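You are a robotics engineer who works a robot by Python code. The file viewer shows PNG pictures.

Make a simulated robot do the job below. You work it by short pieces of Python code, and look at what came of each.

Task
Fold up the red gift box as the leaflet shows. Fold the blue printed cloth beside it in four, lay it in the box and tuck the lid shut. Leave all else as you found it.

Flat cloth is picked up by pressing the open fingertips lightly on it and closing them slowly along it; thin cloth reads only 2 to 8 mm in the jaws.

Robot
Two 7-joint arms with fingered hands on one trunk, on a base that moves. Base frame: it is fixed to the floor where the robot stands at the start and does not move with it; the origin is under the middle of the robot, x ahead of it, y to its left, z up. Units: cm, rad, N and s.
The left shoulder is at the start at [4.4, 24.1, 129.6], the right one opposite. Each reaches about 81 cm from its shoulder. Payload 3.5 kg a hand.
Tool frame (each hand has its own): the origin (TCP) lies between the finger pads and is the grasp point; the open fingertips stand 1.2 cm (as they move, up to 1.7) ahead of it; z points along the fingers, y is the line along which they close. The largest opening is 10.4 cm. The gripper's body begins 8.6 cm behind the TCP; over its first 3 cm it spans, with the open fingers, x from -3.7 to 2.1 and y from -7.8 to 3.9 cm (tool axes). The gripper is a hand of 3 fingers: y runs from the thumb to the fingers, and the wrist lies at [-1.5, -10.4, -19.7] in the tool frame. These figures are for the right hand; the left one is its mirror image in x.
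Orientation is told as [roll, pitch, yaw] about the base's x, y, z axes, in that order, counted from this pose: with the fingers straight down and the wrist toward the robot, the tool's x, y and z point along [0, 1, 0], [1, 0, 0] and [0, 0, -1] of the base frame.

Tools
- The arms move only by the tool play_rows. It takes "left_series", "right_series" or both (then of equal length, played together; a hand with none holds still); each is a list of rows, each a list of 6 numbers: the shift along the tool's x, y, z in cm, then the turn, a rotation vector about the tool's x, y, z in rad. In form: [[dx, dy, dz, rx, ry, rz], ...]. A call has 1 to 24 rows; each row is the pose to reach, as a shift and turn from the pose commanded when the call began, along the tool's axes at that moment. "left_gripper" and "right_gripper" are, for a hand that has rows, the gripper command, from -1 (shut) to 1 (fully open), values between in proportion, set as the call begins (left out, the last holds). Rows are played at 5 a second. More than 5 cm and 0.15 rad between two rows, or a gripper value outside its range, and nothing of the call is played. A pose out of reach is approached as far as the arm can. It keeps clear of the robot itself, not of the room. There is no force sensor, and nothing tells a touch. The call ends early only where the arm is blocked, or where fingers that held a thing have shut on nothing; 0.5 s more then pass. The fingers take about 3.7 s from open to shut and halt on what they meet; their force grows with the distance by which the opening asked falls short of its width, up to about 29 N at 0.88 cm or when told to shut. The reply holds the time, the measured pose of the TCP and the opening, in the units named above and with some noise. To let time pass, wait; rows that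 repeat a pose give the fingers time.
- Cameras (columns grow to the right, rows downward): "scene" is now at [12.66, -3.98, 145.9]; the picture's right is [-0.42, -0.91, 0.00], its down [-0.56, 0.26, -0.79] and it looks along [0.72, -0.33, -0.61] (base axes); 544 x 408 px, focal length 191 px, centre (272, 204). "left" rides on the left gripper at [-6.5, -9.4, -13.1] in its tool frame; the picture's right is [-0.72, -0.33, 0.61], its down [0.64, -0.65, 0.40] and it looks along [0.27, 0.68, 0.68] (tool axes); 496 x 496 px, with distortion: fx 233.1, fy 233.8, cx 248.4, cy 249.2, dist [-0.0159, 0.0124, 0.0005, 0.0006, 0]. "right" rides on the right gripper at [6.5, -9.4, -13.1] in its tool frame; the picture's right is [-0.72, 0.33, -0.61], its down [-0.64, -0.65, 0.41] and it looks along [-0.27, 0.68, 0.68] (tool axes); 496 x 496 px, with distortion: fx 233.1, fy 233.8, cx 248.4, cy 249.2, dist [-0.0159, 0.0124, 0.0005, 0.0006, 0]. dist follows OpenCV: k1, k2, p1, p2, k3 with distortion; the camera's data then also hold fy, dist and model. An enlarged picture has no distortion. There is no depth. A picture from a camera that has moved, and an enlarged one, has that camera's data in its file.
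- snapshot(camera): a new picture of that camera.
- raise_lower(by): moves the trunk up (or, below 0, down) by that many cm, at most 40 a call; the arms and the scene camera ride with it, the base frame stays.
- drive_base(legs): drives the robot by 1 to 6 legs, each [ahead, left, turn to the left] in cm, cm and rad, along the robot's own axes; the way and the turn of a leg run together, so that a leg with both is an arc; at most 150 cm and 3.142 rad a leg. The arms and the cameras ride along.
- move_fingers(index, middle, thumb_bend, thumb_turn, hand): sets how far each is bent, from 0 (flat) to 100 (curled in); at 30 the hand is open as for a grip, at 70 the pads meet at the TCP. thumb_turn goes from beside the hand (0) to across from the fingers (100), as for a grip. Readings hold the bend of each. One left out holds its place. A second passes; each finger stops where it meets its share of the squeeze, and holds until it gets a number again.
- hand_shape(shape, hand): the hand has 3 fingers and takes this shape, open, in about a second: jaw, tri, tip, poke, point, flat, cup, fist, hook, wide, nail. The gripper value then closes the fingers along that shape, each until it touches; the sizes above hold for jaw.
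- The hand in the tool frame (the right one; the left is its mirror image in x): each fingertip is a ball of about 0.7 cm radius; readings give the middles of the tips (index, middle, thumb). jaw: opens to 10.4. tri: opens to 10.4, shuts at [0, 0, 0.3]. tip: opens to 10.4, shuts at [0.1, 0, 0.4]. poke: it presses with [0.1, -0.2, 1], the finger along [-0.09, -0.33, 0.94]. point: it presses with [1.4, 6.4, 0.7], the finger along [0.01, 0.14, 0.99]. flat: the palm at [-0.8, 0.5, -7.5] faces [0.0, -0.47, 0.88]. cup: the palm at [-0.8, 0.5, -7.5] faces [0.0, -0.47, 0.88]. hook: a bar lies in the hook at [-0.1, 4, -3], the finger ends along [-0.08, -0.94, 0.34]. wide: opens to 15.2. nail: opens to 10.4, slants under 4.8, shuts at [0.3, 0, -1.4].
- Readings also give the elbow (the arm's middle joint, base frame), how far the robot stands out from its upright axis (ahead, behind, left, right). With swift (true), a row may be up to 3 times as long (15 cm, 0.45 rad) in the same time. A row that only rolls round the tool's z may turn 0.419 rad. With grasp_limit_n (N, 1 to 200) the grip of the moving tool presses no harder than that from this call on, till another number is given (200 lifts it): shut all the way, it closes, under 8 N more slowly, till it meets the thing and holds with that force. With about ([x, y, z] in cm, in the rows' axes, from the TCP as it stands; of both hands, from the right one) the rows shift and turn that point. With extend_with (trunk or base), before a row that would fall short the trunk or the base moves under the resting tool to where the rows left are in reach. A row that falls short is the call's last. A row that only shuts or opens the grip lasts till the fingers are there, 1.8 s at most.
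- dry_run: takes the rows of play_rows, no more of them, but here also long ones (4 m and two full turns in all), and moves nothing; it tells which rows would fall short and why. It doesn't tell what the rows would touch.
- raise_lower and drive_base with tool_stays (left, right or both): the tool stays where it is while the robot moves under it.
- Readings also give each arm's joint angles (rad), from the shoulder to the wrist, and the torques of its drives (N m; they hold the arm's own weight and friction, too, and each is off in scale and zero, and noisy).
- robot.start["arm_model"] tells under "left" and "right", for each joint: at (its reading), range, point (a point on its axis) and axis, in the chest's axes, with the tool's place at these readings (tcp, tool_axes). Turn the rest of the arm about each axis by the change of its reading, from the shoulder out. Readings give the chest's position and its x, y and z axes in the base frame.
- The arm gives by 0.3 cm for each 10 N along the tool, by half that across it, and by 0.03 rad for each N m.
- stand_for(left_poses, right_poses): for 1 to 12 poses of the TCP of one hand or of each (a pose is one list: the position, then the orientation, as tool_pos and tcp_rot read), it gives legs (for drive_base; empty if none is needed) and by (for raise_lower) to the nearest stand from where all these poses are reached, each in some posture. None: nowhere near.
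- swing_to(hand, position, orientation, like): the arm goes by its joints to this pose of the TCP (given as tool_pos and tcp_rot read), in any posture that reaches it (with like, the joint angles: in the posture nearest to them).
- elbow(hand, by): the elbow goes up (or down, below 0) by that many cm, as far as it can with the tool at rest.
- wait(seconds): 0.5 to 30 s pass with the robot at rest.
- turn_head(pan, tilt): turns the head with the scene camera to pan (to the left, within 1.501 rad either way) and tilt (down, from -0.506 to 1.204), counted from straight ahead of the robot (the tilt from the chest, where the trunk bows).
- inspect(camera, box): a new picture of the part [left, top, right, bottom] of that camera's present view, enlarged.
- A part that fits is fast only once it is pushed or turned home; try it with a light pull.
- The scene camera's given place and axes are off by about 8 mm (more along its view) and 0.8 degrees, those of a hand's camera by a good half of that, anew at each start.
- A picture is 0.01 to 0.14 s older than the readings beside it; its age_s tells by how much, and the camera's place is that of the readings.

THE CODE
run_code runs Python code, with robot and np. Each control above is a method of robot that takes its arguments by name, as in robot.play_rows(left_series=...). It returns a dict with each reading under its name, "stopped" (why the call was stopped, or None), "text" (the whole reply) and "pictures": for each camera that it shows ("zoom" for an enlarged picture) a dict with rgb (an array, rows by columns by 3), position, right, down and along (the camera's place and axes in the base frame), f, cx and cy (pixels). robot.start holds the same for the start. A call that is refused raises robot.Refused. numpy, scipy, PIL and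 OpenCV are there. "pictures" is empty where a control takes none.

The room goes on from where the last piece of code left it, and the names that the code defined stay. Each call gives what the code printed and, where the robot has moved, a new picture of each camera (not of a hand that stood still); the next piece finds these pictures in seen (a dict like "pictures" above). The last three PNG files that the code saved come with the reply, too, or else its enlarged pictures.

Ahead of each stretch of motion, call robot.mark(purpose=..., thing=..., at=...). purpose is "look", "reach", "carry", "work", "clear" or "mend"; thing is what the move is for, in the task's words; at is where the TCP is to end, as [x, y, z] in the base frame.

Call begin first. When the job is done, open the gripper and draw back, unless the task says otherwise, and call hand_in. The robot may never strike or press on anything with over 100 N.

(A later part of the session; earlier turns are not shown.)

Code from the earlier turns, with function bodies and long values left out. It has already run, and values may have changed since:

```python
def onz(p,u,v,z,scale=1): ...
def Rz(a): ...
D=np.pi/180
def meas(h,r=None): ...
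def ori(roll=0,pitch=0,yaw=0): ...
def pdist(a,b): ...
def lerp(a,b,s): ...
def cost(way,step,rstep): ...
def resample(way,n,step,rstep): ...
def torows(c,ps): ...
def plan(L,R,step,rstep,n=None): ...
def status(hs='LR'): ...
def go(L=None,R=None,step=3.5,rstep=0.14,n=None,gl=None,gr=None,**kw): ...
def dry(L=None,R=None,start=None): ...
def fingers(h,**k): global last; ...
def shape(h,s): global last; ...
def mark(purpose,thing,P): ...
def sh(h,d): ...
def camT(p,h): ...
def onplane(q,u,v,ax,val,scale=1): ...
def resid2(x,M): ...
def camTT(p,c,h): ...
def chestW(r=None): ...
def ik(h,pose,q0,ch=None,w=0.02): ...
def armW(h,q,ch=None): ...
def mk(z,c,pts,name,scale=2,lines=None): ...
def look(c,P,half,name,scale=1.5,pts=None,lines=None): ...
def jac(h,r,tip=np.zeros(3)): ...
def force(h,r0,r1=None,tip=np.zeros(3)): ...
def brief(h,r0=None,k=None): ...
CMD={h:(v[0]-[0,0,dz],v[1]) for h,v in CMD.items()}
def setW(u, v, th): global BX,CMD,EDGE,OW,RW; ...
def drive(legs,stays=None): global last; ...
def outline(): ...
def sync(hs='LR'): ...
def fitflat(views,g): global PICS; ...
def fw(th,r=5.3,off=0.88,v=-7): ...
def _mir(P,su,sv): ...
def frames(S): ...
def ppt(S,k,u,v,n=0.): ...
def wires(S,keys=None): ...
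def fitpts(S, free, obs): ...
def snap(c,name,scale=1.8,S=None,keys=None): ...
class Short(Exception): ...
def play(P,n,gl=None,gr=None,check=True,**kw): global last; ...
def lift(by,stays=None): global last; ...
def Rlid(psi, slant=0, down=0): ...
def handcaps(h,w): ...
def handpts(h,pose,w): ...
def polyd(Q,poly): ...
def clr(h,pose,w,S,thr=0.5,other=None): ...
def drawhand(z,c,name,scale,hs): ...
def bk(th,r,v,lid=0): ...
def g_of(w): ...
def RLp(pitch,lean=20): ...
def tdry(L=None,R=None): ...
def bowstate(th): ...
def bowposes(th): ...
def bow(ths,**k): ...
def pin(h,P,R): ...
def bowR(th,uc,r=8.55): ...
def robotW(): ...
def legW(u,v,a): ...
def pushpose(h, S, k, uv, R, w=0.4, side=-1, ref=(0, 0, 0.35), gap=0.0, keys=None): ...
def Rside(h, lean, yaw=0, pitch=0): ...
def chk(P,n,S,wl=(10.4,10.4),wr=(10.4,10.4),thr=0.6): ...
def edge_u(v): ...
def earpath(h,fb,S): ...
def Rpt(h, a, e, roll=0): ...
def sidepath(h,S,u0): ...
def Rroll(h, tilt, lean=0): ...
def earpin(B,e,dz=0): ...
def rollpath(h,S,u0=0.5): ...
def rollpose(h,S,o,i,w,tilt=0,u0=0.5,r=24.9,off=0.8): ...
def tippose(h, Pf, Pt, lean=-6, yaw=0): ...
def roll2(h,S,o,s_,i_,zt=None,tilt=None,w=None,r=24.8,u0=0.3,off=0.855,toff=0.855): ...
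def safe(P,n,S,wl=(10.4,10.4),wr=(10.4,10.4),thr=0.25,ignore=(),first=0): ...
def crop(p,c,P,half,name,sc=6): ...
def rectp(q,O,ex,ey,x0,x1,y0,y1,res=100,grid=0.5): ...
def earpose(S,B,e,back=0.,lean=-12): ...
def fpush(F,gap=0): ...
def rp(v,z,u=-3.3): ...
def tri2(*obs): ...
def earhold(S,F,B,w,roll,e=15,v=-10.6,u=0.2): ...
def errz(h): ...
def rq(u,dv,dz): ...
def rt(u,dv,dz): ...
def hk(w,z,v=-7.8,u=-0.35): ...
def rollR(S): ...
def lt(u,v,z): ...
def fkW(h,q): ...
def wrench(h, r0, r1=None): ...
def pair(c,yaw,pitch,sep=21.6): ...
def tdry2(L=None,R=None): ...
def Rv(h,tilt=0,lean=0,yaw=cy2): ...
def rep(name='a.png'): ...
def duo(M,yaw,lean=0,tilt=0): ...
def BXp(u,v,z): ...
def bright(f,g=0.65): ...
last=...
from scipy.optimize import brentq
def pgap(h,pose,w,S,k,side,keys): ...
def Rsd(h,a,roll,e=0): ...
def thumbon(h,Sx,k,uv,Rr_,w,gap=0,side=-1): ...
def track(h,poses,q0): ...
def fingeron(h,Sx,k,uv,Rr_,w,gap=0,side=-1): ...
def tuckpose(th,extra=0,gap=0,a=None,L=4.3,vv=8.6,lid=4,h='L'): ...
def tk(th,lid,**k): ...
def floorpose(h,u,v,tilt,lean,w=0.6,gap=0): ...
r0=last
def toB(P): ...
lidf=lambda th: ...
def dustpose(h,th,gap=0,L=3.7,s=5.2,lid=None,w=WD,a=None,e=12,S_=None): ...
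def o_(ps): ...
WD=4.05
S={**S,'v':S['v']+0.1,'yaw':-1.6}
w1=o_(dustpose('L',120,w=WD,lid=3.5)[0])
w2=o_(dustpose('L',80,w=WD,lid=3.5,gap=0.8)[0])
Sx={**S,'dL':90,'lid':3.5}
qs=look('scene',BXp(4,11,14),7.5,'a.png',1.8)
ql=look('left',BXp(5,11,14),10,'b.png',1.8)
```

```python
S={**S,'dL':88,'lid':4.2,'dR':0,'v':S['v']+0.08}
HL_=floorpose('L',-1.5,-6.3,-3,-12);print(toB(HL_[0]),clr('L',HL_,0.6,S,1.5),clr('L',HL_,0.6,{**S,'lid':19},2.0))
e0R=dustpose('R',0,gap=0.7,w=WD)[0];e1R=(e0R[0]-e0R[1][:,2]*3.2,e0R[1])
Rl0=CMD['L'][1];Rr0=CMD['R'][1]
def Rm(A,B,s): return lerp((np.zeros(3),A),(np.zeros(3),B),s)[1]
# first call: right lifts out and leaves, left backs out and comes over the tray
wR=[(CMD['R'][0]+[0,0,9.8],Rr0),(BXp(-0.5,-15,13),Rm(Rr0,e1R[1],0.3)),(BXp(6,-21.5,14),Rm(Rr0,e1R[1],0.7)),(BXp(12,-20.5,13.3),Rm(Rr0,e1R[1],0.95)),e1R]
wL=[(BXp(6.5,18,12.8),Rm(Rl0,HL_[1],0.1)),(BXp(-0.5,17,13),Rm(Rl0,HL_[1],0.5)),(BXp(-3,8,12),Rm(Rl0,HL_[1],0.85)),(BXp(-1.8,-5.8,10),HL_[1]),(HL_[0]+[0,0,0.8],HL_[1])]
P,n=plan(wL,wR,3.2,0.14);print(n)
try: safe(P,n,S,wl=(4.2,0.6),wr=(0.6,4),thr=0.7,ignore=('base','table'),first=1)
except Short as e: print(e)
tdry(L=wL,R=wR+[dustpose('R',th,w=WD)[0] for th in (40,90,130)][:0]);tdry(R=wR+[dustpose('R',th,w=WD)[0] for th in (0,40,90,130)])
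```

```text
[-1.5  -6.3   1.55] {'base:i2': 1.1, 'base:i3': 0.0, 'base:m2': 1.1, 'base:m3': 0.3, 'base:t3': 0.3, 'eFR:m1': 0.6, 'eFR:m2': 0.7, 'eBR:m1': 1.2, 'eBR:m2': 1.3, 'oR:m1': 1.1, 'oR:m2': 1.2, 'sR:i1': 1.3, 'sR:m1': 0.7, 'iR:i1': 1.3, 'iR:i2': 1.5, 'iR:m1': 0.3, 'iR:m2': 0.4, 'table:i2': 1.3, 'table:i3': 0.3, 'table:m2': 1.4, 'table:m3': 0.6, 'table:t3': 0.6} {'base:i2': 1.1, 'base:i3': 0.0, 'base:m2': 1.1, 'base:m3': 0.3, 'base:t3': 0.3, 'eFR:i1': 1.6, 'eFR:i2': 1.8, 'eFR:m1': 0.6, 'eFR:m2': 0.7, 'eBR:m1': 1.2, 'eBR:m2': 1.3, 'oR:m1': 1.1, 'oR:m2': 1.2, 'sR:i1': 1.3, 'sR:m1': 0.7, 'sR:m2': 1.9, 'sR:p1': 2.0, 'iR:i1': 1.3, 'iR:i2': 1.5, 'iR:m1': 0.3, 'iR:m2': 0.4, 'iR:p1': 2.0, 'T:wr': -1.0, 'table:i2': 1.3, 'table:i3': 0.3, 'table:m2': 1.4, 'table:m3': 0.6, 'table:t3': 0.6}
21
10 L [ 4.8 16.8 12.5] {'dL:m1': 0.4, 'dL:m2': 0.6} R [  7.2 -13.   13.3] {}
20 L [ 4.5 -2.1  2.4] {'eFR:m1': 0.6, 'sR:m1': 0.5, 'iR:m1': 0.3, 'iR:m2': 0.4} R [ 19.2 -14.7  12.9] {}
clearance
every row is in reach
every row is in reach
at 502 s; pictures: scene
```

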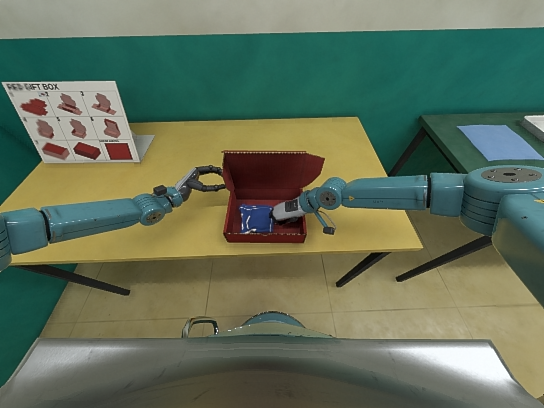

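```python
HL_=floorpose('L',-2.0,-5.9,3,-20);print(toB(HL_[0]),{k:v for k,v in clr('L',HL_,0.6,{**S,'lid':19},1.6).items() if k[:4] not in ('base','tabl')})
wL=[(BXp(6.0,18.3,12.8),Rm(Rl0,HL_[1],0.1)),(BXp(-2.0,17,13),Rm(Rl0,HL_[1],0.5)),(BXp(-3.8,8,12),Rm(Rl0,HL_[1],0.85)),(BXp(-2.6,-5.4,10),HL_[1]),(HL_[0]+[0,0,0.8],HL_[1])]
P,n=plan(wL,wR,3.2,0.14);print(n)
safe(P,n,S,wl=(4.2,0.6),wr=(0.6,4),thr=0.6,ignore=('base','table'),first=1)
mark('reach','red gift box',e1R[0])
play(P,n,gl=g_of(0.6),gr=g_of(4.05),grasp_limit_n=200)
status();r0=last
qr=snap('right','b.png',1.8,S,['lid','T','dR','oR','B']);qs=look('scene',ppt(S,'lid',19,-1),19,'a.png',1.8,lines=wires(S,['lid','T','dL','dR','F']))
```

```text
[-2.   -5.9   1.52] {'eFR:m1': 1.3, 'eFR:m2': 1.4, 'sR:m1': 1.5, 'iR:m1': 1.0, 'iR:m2': 1.1}
21
L p [ 3.93 -1.9   2.31] rpy [ 20.  -3. -92.] err [-0.06 -0.18 -0.01] [-0.1  0.3  0.1] w 0.56 [68.0, 68.0, 68.0, 100.0] 
   tips [[3.48, -2.91, 1.8], [5.09, -3.0, 2.38], [4.06, -0.83, 1.95]] q [1.6, 0.14, -2.37, 1.58, 0.01, -0.22, 1.17]
R p [ 19.16 -14.63  12.9 ] rpy [78.  0. -4.] err [-0.03  0.02 -0.01] [-0.1  0.2 -0. ] w 3.92 [55.0, 55.0, 55.0, 100.0] 
   tips [[21.89, -14.29, 13.33], [21.85, -14.66, 11.7], [16.42, -14.23, 12.92]] q [0.89, 0.68, -1.2, 1.01, -0.07, 0.59, 2.49]
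at 507 s; pictures: scene, right, left, b.png, a.png
```

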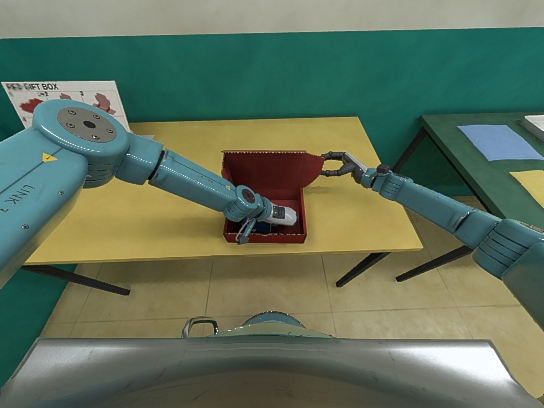

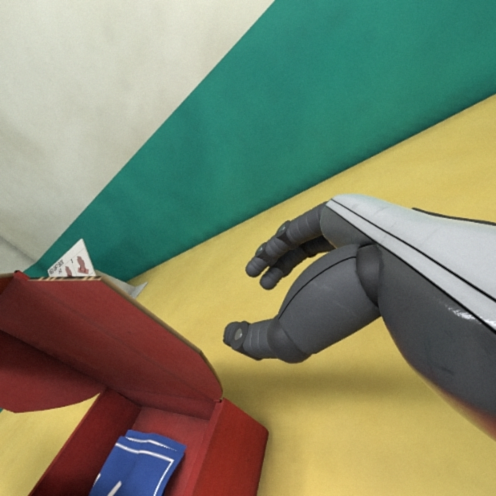

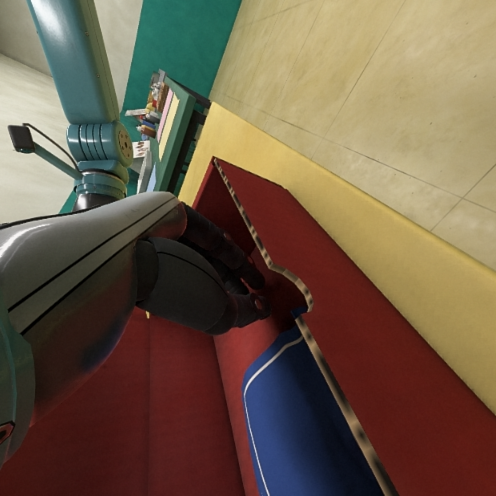

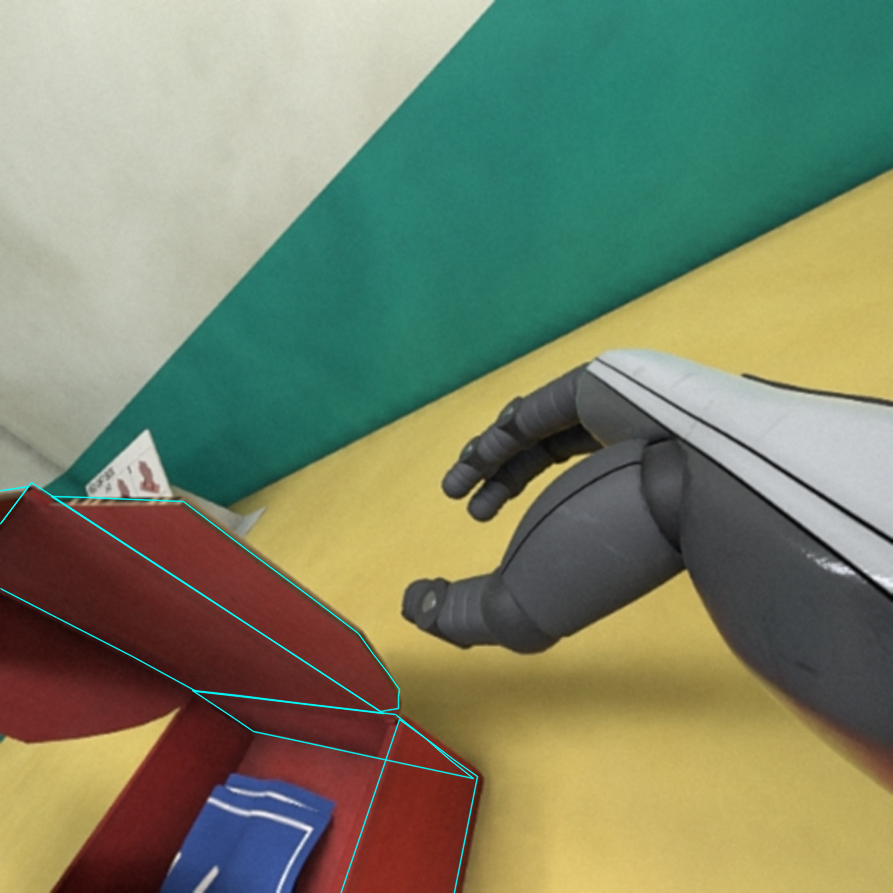

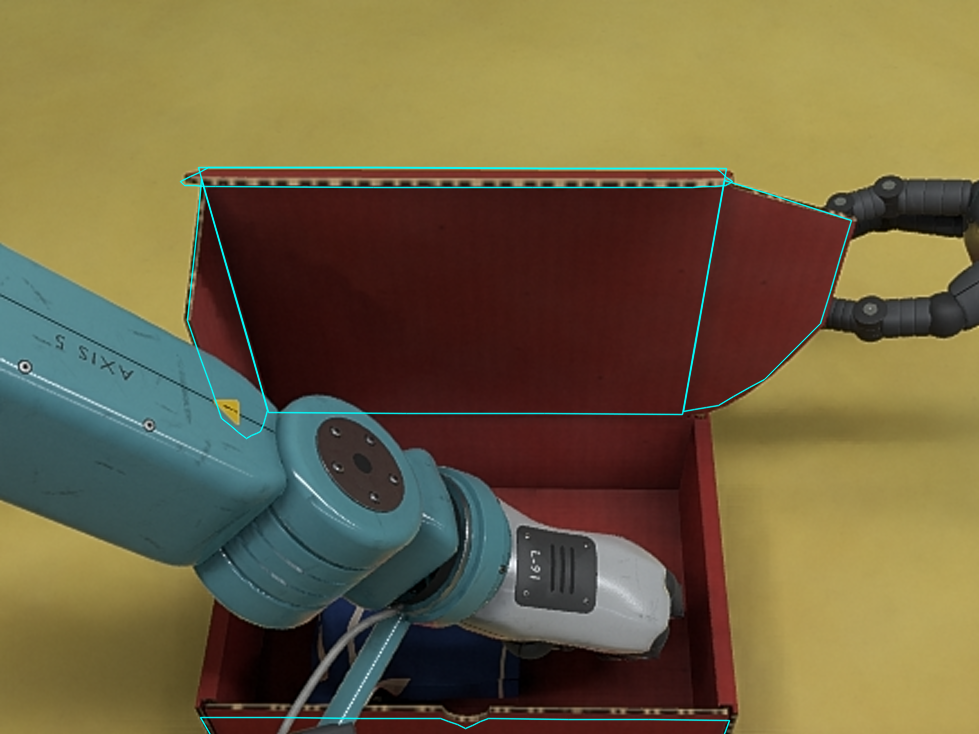

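```python
qz=look('right',BXp(2,3,1),7,'c.png',1.5);bright('c.png')
e0R=dustpose('R',0,gap=0.4,w=WD)[0]
hL=(HL_[0]+[0,0.1,-0.95],HL_[1])
mark('reach','red gift box',e0R[0])
go(L=[hL],R=[e0R],n=3)
brief('L',r0);rR0=last
lidsch=lambda th: float(np.interp(th,[0,20,45,75,90,105,120,132],[4.2,13,14,11,8,5,2,0.5]))
W_=[dustpose('R',th,w=WD,lid=lidsch(th))[0] for th in (0,15,30,45,60,75,90,105,120,132)]
mark('work','red gift box',W_[-1][0])
go(R=W_,n=15)
brief('L',r0);brief('R',rR0)
Sx={**S,'dR':132,'lid':0.5}
qr=snap('right','b.png',1.5,Sx,['lid','T','dR']);qs=look('scene',ppt(S,'lid',19,-1),19,'a.png',1.8,lines=wires(Sx,['lid','T','dL','dR','F']))
```

```text
L err [-0.18 -0.34  1.  ] [-0.4  0.   0.1] tips [[3.27, -2.95, 1.08], [4.97, -3.06, 1.66], [3.94, -0.9, 1.2]] [70.0, 68.0, 68.0, 100.0] F [-2.7  3.4 24.1]
L err [-0.13 -0.31  1.02] [-0.7  0.2  0. ] tips [[3.34, -2.83, 1.09], [5.02, -3.03, 1.68], [4.02, -0.78, 1.19]] [69.0, 68.0, 67.0, 100.0] F [-2.2  4.  22.1]
R err [-0.24 -0.01  0.08] [-0.  -0.1  0.2] tips [[16.98, -6.09, 12.84], [16.91, -6.45, 11.21], [11.4, -5.51, 12.39]] [55.0, 55.0, 52.0, 100.0] F [-0.4 -2.1  0.6]
at 512 s; pictures: scene, right, left, c.png, b.png, a.png
```

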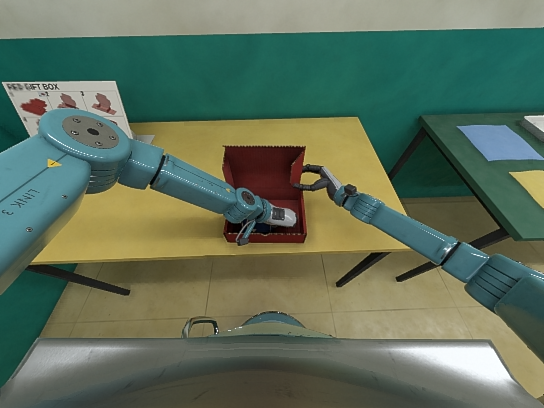

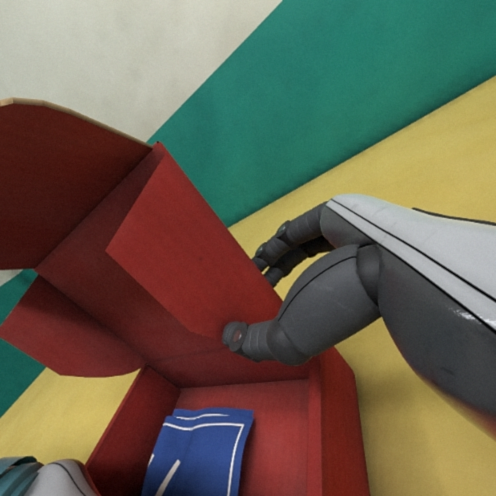

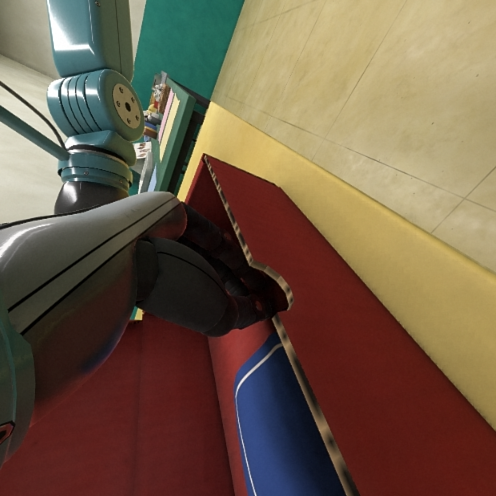

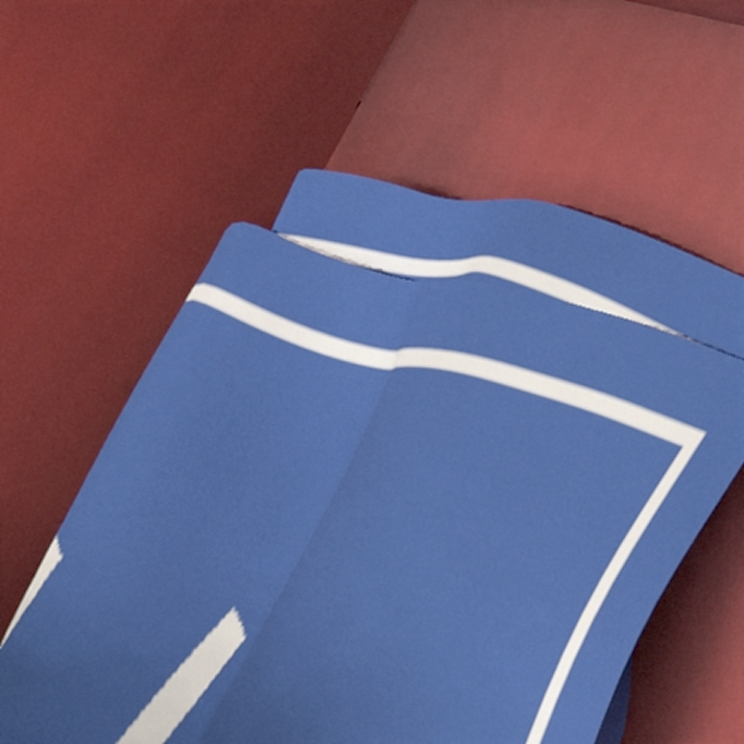

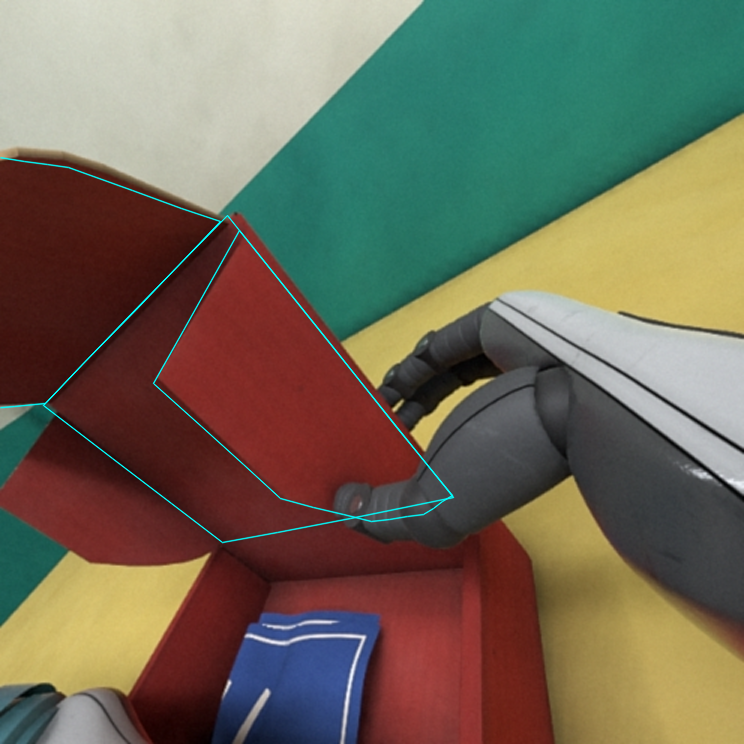

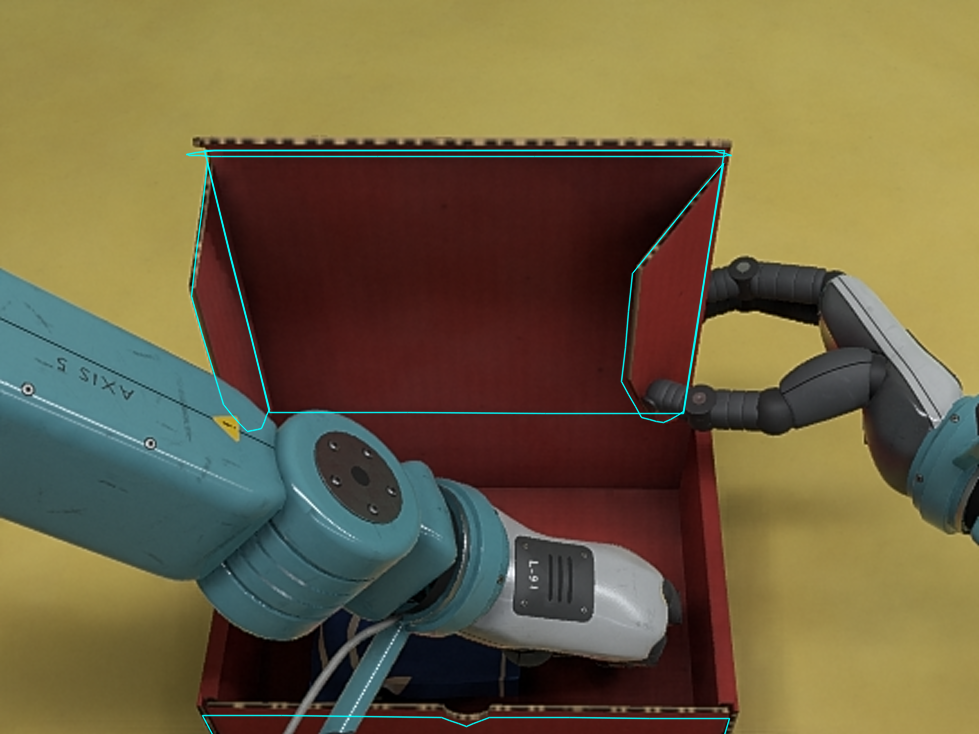

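```python
pf_=dustpose('R',174,w=0.7,lid=3.0,L=3.3,s=5.7)[0];pm_=(pf_[0]*0.75+CMD['R'][0]*0.25,lerp(CMD['R'],pf_,0.75)[1])
mark('work','red gift box',pf_[0])
try: go(R=[pm_,pf_],n=7,gr=g_of(0.3),grasp_limit_n=17)
except Short as e: print(e)
print(last['left_gripper_width'],last['right_gripper_width']);brief('L',r0);brief('R',rR0)
Sx={**S,'dR':168,'lid':3.0}
qr=snap('right','b.png',1.5,Sx,['lid','T','dR']);qs=look('scene',ppt(S,'lid',19,-1),19,'a.png',1.8,lines=wires(Sx,['lid','T','dL','dR','F']))
```

```text
0.56 0.82
L err [-0.14 -0.29  1.05] [-0.7  0.3  0. ] tips [[3.33, -2.81, 1.12], [5.01, -3.01, 1.71], [3.98, -0.83, 1.25]] [69.0, 68.0, 68.0, 100.0] F [-3.4  6.  23.4]
R err [-0.14 -0.16  0.03] [-0.3  0.2  0.1] tips [[14.87, -4.44, 13.3], [15.0, -4.71, 11.53], [13.09, -4.43, 12.72]] [72.0, 71.0, 62.0, 100.0] F [ 2.3 -4.  -1.9]
at 514 s; pictures: scene, right, b.png, a.png
```

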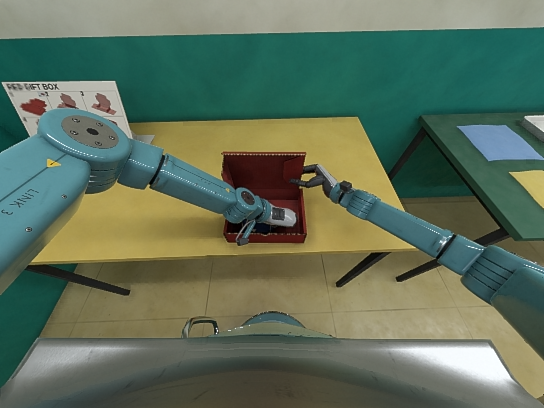

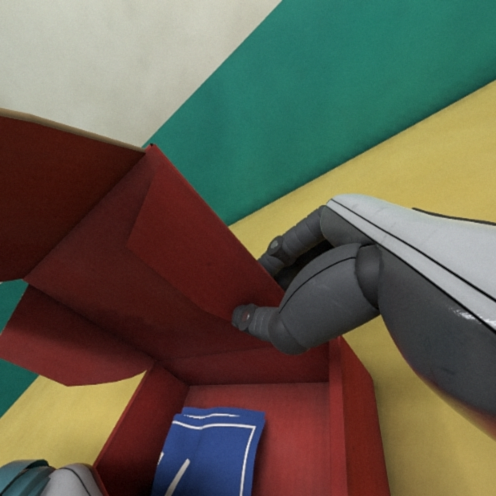

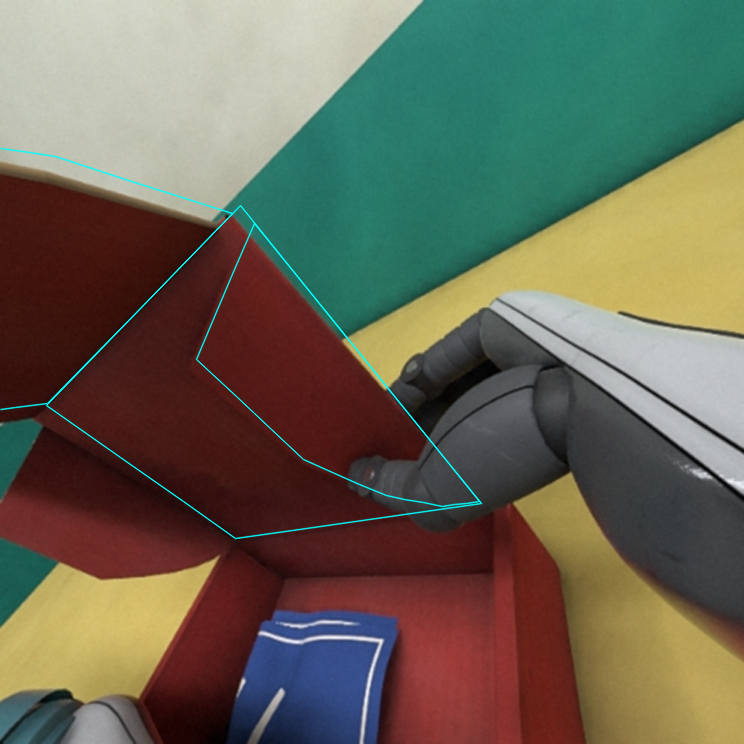

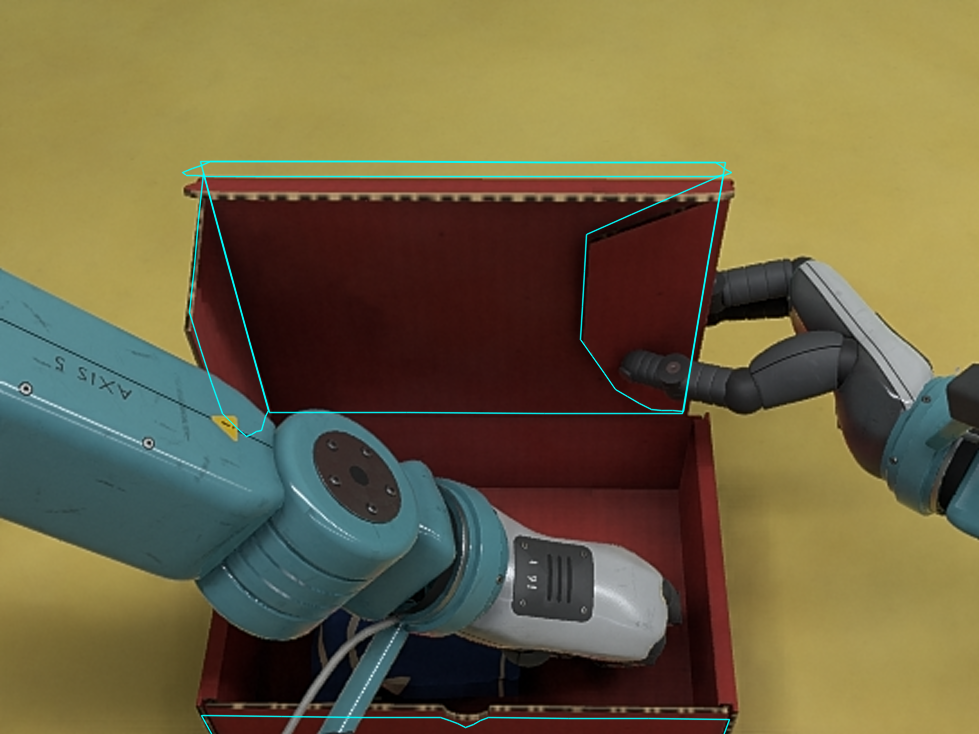

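```python
S={**S,'dR':93,'lid':4.5,'T':55,'v':S['v']-0.12}
WC=4.05
def closepose(lam,th,l,pmax=12,gap=0,extra=0,vv=0.0,S_=None,w=None):
    Sx={**(S_ or S),'lid':lam,'T':th};w=w or WC
    def f(p,ret=False):
        ps=thumbon('R',Sx,'T',(32.55+l,vv),ori(0,p,Sx['yaw']),w,gap)
        if ret: return ps
        return pgap('R',ps,w,Sx,'lid',-1,('i','m'))-extra
    p=-80
    while p<pmax and f(p)>0: p+=2
    if p<pmax: p=brentq(f,p-2,p)
    else: p=pmax
    return f(p,True),p,Sx
sched=[(4.5,55,2.6),(15,62,2.3),(25,65,2.2),(35,65,2.3),(44,63,2.6),(53,62,3.2),(62,62,3.8),(63,75,3.8),(64,90,3.8),(66,108,3.8),(72,108,3.8),(77,106,3.8)]
for a in sched:
    ps,p,Sx=closepose(*a);Rf_,of_=frames(Sx)['lid'];T_=ps[0]+ps[1]@np.array([0,2.75,0.4])
    print(a,toB(ps[0]),round(p,1),((T_-of_)@Rf_).round(1),'tip',toB(ppt(Sx,'T',38.6,0)),clr('R',ps,WC,Sx,0.6))
print(toB(ppt(S,'F',-15.5,5,0.135)),toB(ppt(S,'F',-15.5,5,-0.135)))
```

```text
(4.5, 55, 2.6) [ 9.5   0.   25.79] 12 [33.3  0.  -3.7] tip [ 3.35  0.   27.27] {'T:t3': -0.0}
(15, 62, 2.3) [ 6.14  0.   24.71] 12 [32.   0.  -3.4] tip [-0.5  0.  25.2] {'T:t3': 0.0}
(25, 65, 2.2) [ 3.14  0.   23.33] 12 [31.  -0.  -2.9] tip [-3.55 -0.   22.96] {'T:t3': 0.0}
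(35, 65, 2.3) [ 0.27 -0.   21.56] 12 [30.3 -0.  -2.2] tip [-6.14  0.   20.53] {'T:t3': -0.0}
(44, 63, 2.6) [-2.21 -0.   19.59] 12 [30.  -0.  -1.3] tip [-8.14  0.   18.2 ] {'lid:i3': 0.4, 'lid:m3': 0.4, 'T:t3': 0.0}
(53, 62, 3.2) [-4.61 -0.   17.54] 2.1 [30.3 -0.  -0.9] tip [-9.73 -0.   15.48] {'lid:i3': 0.0, 'lid:m3': 0.0, 'T:t3': 0.0}
(62, 62, 3.8) [-6.71 -0.   15.31] -14.1 [31.1  0.  -0.9] tip [-10.84   0.    12.44] {'lid:i3': 0.0, 'lid:m3': -0.0, 'T:t3': 0.0}
(63, 75, 3.8) [-6.62  0.   14.58] -22.6 [30.9  0.  -0.9] tip [-10.07  -0.    11.03] {'lid:i3': 0.0, 'lid:m3': 0.0, 'T:t3': -0.0}
(64, 90, 3.8) [-6.25 -0.   13.8 ] -29.8 [30.4 -0.  -0.9] tip [-8.86 -0.    9.76] {'lid:i3': 0.0, 'lid:m3': 0.0, 'T:t3': 0.0}
(66, 108, 3.8) [-5.48 -0.   12.71] -33.3 [29.3 -0.  -0.9] tip [-7.15 -0.    8.57] {'lid:i3': 0.0, 'lid:m3': -0.0, 'T:t3': -0.0}
(72, 108, 3.8) [-6.01 -0.   11.17] -39.3 [29.3  0.  -0.9] tip [-7.23  0.    6.87] {'lid:i3': 0.0, 'lid:m3': 0.0, 'T:t3': 0.0}
(77, 106, 3.8) [-6.46  0.    9.87] -44.5 [29.5  0.  -0.9] tip [-7.38  0.    5.45] {'lid:i3': 0.0, 'lid:m3': 0.0, 'T:t3': -0.0}
[-8.78  5.    6.94] [-9.04  5.    6.93]
at 514 s; pictures: none, as the robot has not moved
```

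```python
w1=dustpose('R',120,w=WD,lid=3.5,s=5.7)[0];w2=dustpose('R',82,w=WD,lid=3.5,gap=0.9,s=5.9)[0]
mark('clear','red gift box',w2[0])
go(R=[w1,w2],n=6,gr=g_of(4.05),grasp_limit_n=200)
c0=closepose(4.5,55,2.6,gap=1.2)[0]
Ra=CMD['R'][1]
wR=[(BXp(8.8,-16.5,20),Rm(Ra,c0[1],0.25)),(BXp(9,-13.5,28),Rm(Ra,c0[1],0.65)),(c0[0]+[0,-4,1.2],Rm(Ra,c0[1],0.93)),c0]
Rl=CMD['L'][1]
wait_=(BXp(-2.5,19.5,11),Rz(S['yaw']*D)@Rroll('L',3,-15))
wL=[(BXp(-2.5,-5.5,9.8),Rl),(BXp(-3.8,6,11.5),Rl),(BXp(-3.8,15,11.5),wait_[1]),wait_]
P,n=plan(wL,wR,3.0,0.14);print(n)
safe(P,n,S,wl=(0.6,0.6),wr=(4,4),thr=0.6,ignore=('base','table'),first=0)
tdry(R=wR+[closepose(*a)[0] for a in sched])
qs=look('scene',ppt(S,'lid',19,-1),19,'a.png',1.8,lines=wires(S,['lid','T','dL','dR','F']))
```

```text
12
right hand would fall short: row 10, 11, 12, 13, 14, 15, 16 (row 10: the arm would meet the other arm; short by 3.2 cm and 0.175 rad; the last pose is in reach with the trunk moved by 5.0 cm; with extend_with the robot looks for a
at 516 s; pictures: scene, right, a.png
```

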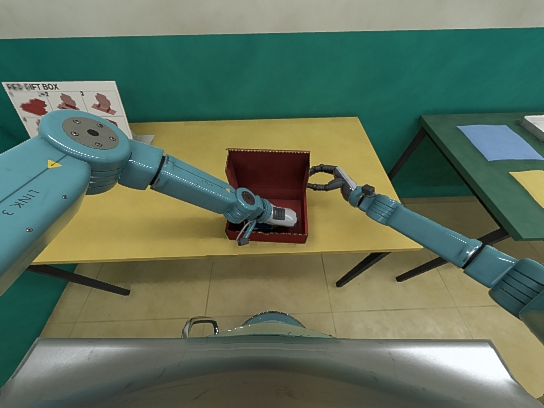

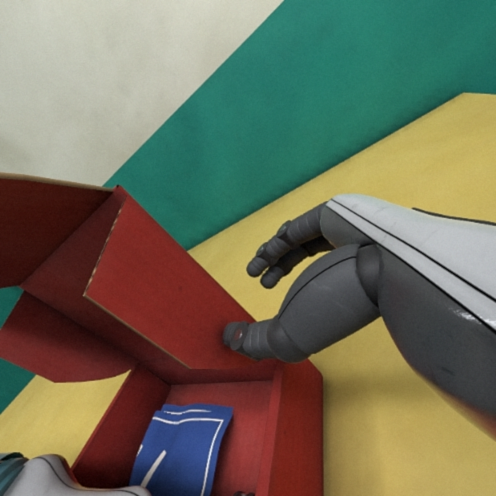

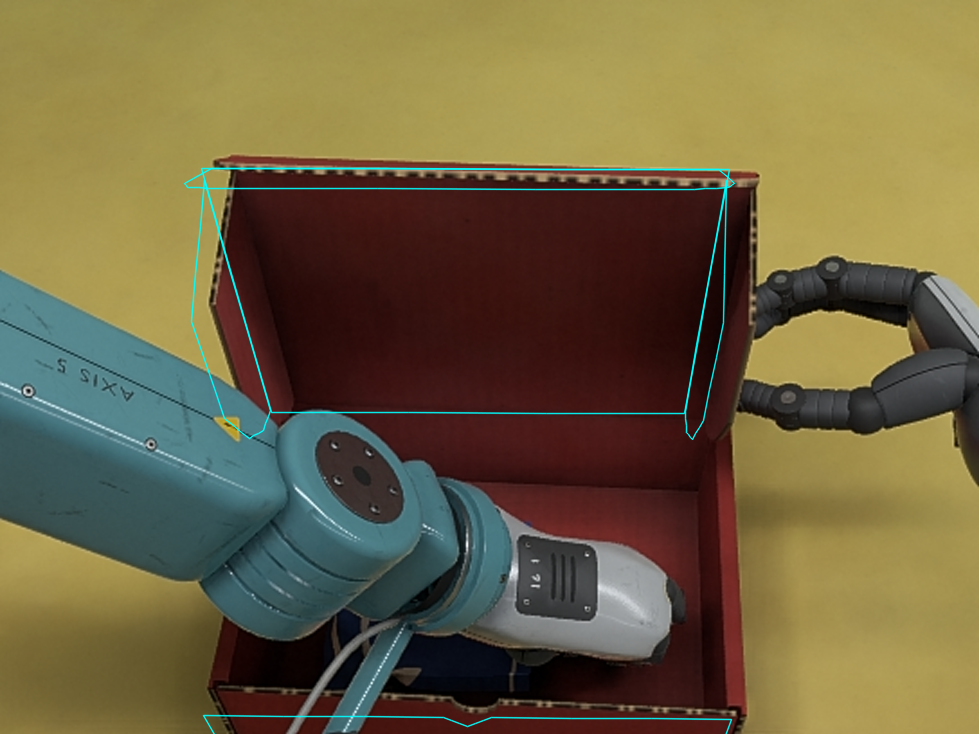

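```python
qr=snap('right','b.png',1.8)
qs=look('scene',BXp(0,-1,10),17,'a.png',1.8);bright('a.png');brief('L',r0)
```

```text
L err [-0.08 -0.55  1.09] [-1.1  0.2  0. ] tips [[3.45, -3.4, 1.03], [5.07, -3.27, 1.76], [4.04, -1.1, 1.28]] [65.0, 68.0, 68.0, 100.0] F [-2.   0.3 23.4]
at 516 s; pictures: b.png, a.png
```

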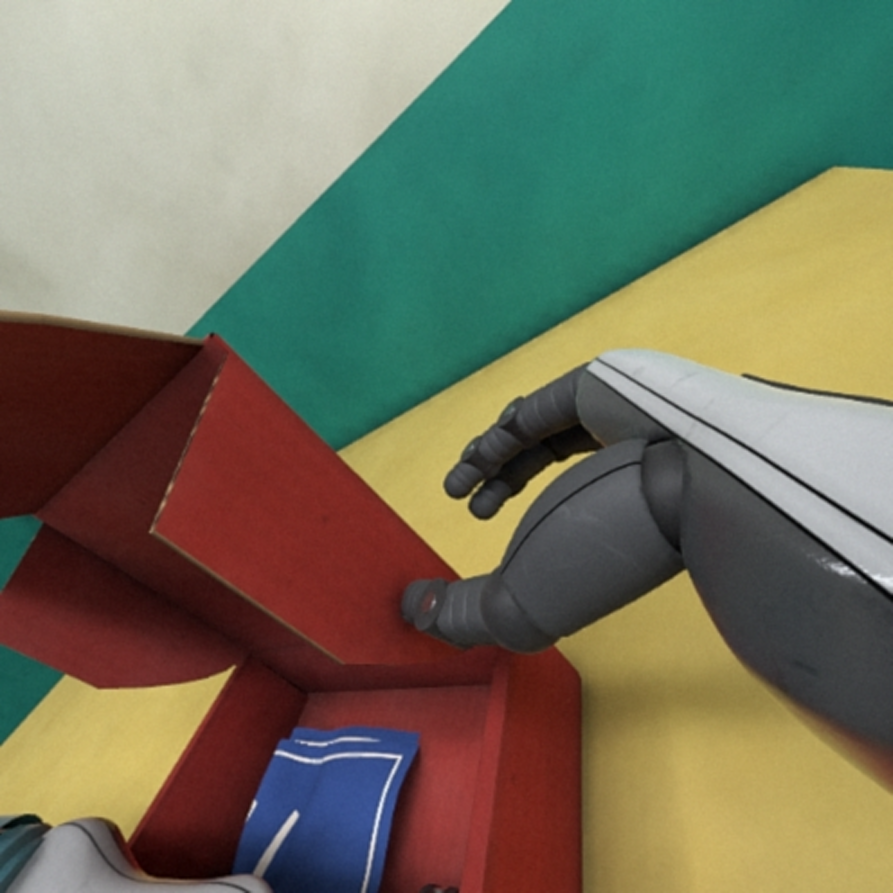

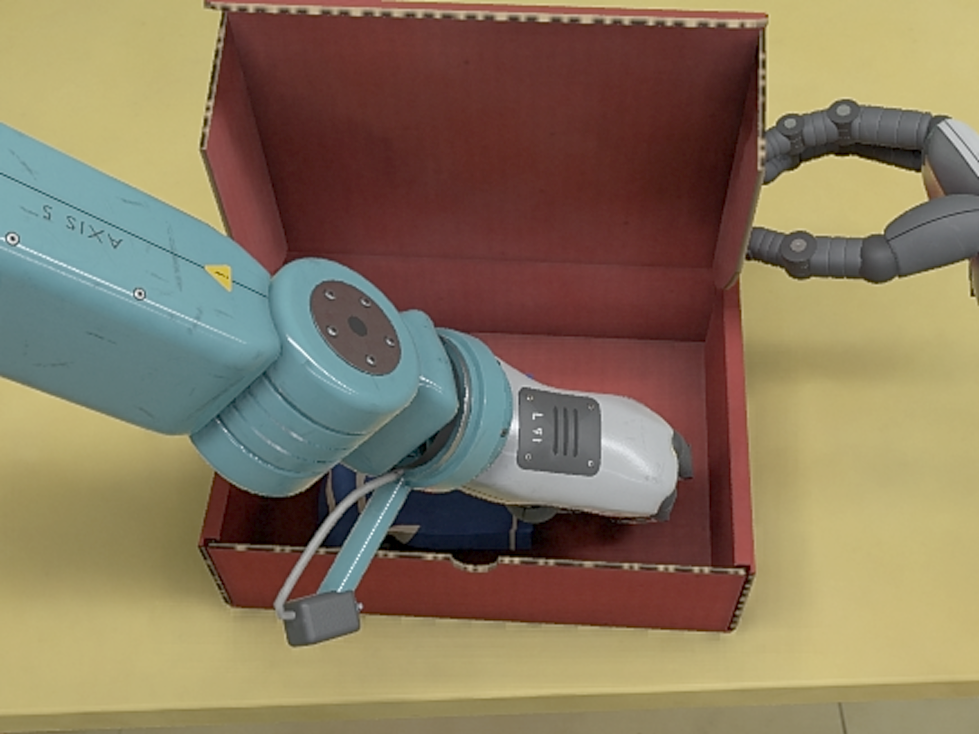

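```python
obs=[(qs,1.8,(207,546),'F',-15.5,12.1),(qs,1.8,(747,572),'F',-15.5,-12.1),(qs,1.8,(232,606),'base',-8.8,12.2),(qs,1.8,(730,631),'base',-8.8,-12.2),(qs,1.8,(705,341),'base',8.55,-11.4),
(qs,1.8,(204,147),'dL',29.6,17.1),(qs,1.8,(762,166),'dR',29.6,-17.1),(qr,1.8,(153,531),'dR',29.6,-17.1),(qr,1.8,(343,662),'dR',22.8,-17.1),(qr,1.8,(212,336),'lid',32.55,-11.18),(qr,1.8,(38,517),'lid',32.55,11.18),(qr,1.8,(100,688),'dL',22.8,17.1),(qr,1.8,(307,691),'base',8.55,11.4),(qr,1.8,(490,684),'base',8.55,-11.4)]
S=fitpts(S,['u','v','yaw','lid','dL','dR','F','B'],obs)
qs=look('scene',BXp(0,-1,12),19,'a.png',1.8,lines=wires(S,['lid','T','dL','dR','F','oR','oL']))
print(clr('R',meas('R'),4.0,S,1.0))
```

```text
{'u': 6.8, 'v': 3.9, 'yaw': -3.6, 'lid': 0.8, 'dL': 94.8, 'dR': 85.0, 'F': 90.1, 'B': 90.2} res [-0.61  0.09 -0.59 -0.18 -0.55  0.28 -0.63 -0.01 -0.9  -0.02  0.08  0.01
 -0.23 -0.16  0.17 -0.35 -0.07 -0.33 -0.28  0.04 -0.71 -0.37 -0.15 -0.05
 -0.16  0.37  3.91 -0.34]
{'dR:t3': 0.8}
at 516 s; pictures: a.png
```

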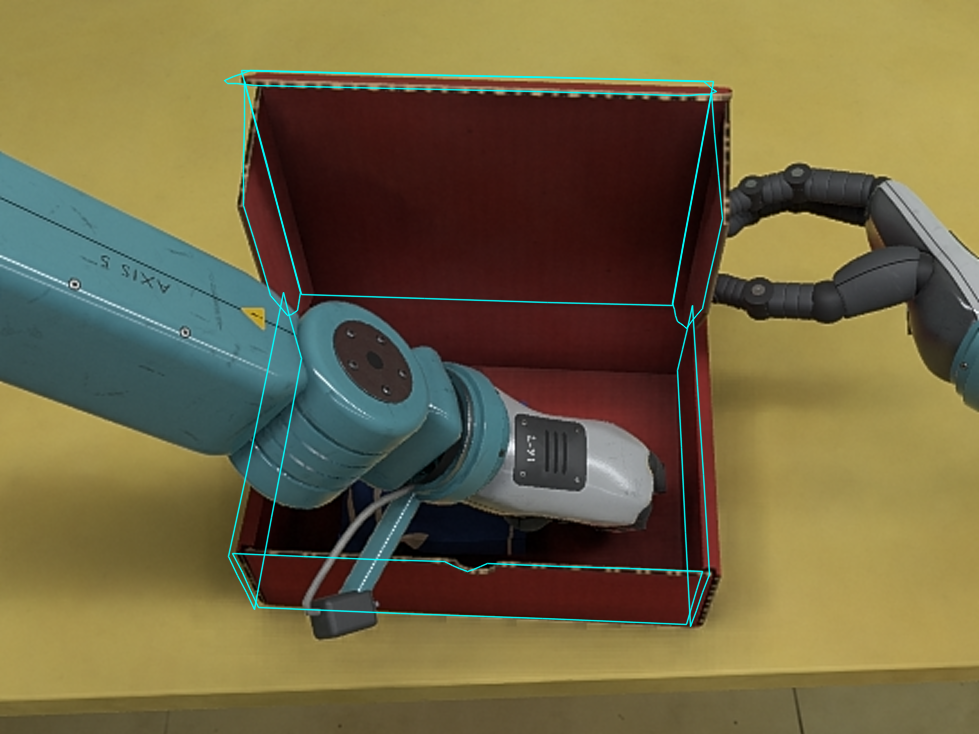

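```python
S=fitpts(S,['u','v','yaw','lid','dL','dR','F','B'],obs[:-1])
qs=look('scene',BXp(0,-1,12),19,'a.png',1.8,lines=wires(S,['lid','T','dL','dR','F','oR','oL']))
print(clr('R',meas('R'),4.0,S,1.0))
```

```text
{'u': 6.8, 'v': 3.3, 'yaw': -4.1, 'lid': 0.4, 'dL': 88.2, 'dR': 89.5, 'F': 89.2, 'B': 91.0} res [-0.06  0.01 -0.05 -0.02  0.01  0.09 -0.1   0.04 -0.2   0.03  0.03  0.08
 -0.06  0.09  0.06 -0.1  -0.01 -0.07 -0.1  -0.21 -0.5  -0.57 -0.08 -0.04
  0.46  0.07]
{'dR:t3': 0.4}
at 516 s; pictures: a.png
```

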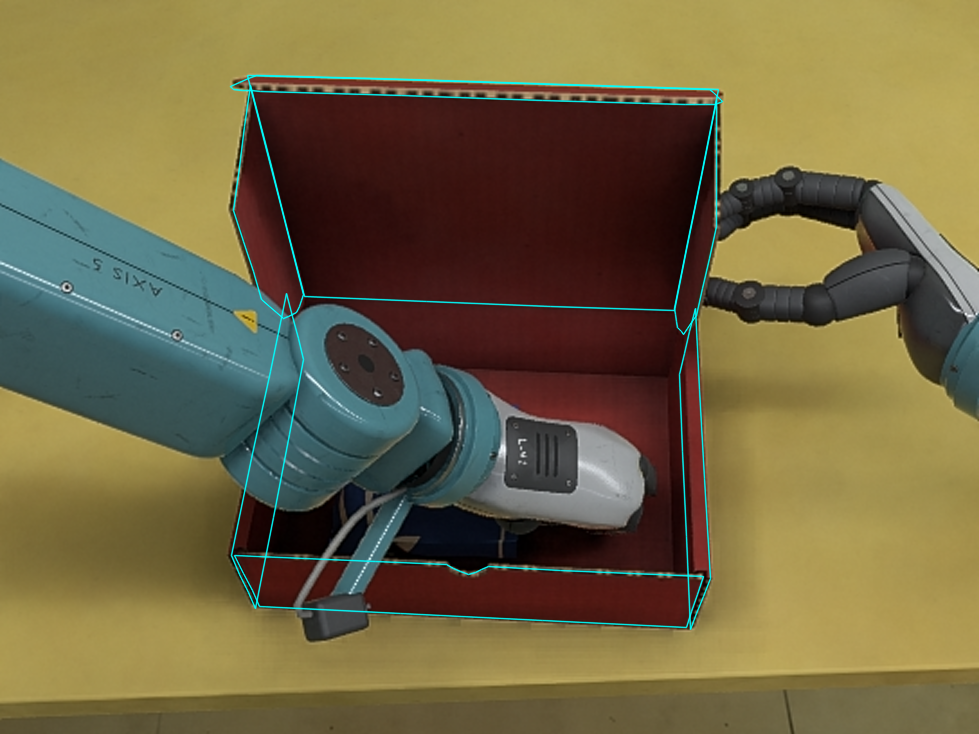

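```python
S={**S,'B':89.5,'lid':1.9}
c0=closepose(1.9,55,2.6,gap=1.0)[0]
Ra=CMD['R'][1];Rl=CMD['L'][1]
wR=[(BXp(8.8,-16.5,20),Rm(Ra,c0[1],0.25)),(BXp(9,-13.5,28),Rm(Ra,c0[1],0.65)),(c0[0]+[0,-4,1.2],Rm(Ra,c0[1],0.93)),c0]
wait_=(BXp(-2.5,20,11),Rz(S['yaw']*D)@Rroll('L',3,-15))
wL=[(CMD['L'][0]+[-0.5,0.2,9.3],Rl),(BXp(-3.8,6,11.5),Rl),(BXp(-3.8,15,11.5),wait_[1]),wait_]
P,n=plan(wL,wR,3.0,0.14);print(n)
safe(P,n,S,wl=(0.6,0.6),wr=(4,4),thr=0.6,ignore=('base','table'),first=0)
mark('reach','red gift box',c0[0])
play(P,n,grasp_limit_n=200)
status();r0=last
sched=[(1.9,55,2.6),(13,62,2.3),(23,65,2.2),(33,65,2.3),(42,63,2.6),(51,62,3.2),(60,62,3.8),(61,75,3.8),(62,90,3.8),(64,105,3.8),(70,105,3.8),(75,104,3.8)]
tdry(R=[closepose(*a)[0] for a in sched])
qs=look('scene',BXp(0,0,12),19,'a.png',1.8,lines=wires(S,['lid','T','dL','dR','F','oR','oL']))
qz=look('scene',BXp(-1,2,1),10,'b.png',1.5);bright('b.png')
```

```text
12
L p [ 5.58 23.3  10.91] rpy [ 15.  -3. -95.] err [-0.2  -0.1  -0.09] [-0.3  0.3  0.3] w 0.56 [67.0, 68.0, 68.0, 100.0] 
   tips [[5.03, 22.27, 10.48], [6.7, 22.15, 10.88], [5.72, 24.37, 10.54]] q [1.91, 0.86, -2.49, 1.76, -0.36, 0.38, 1.22]
R p [16.75  2.66 26.62] rpy [ 0. 12. -4.] err [-0.04  0.12 -0.03] [ 0.2  0.2 -0.2] w 4.14 [55.0, 54.0, 55.0, 100.0] 
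   tips [[19.45, 3.14, 25.67], [19.33, 1.41, 25.64], [13.97, 2.93, 26.93]] q [2.0, 0.02, -2.06, 1.18, 1.66, -1.1, 1.22]
every row is in reach
at 520 s; pictures: scene, right, left, a.png, b.png
```

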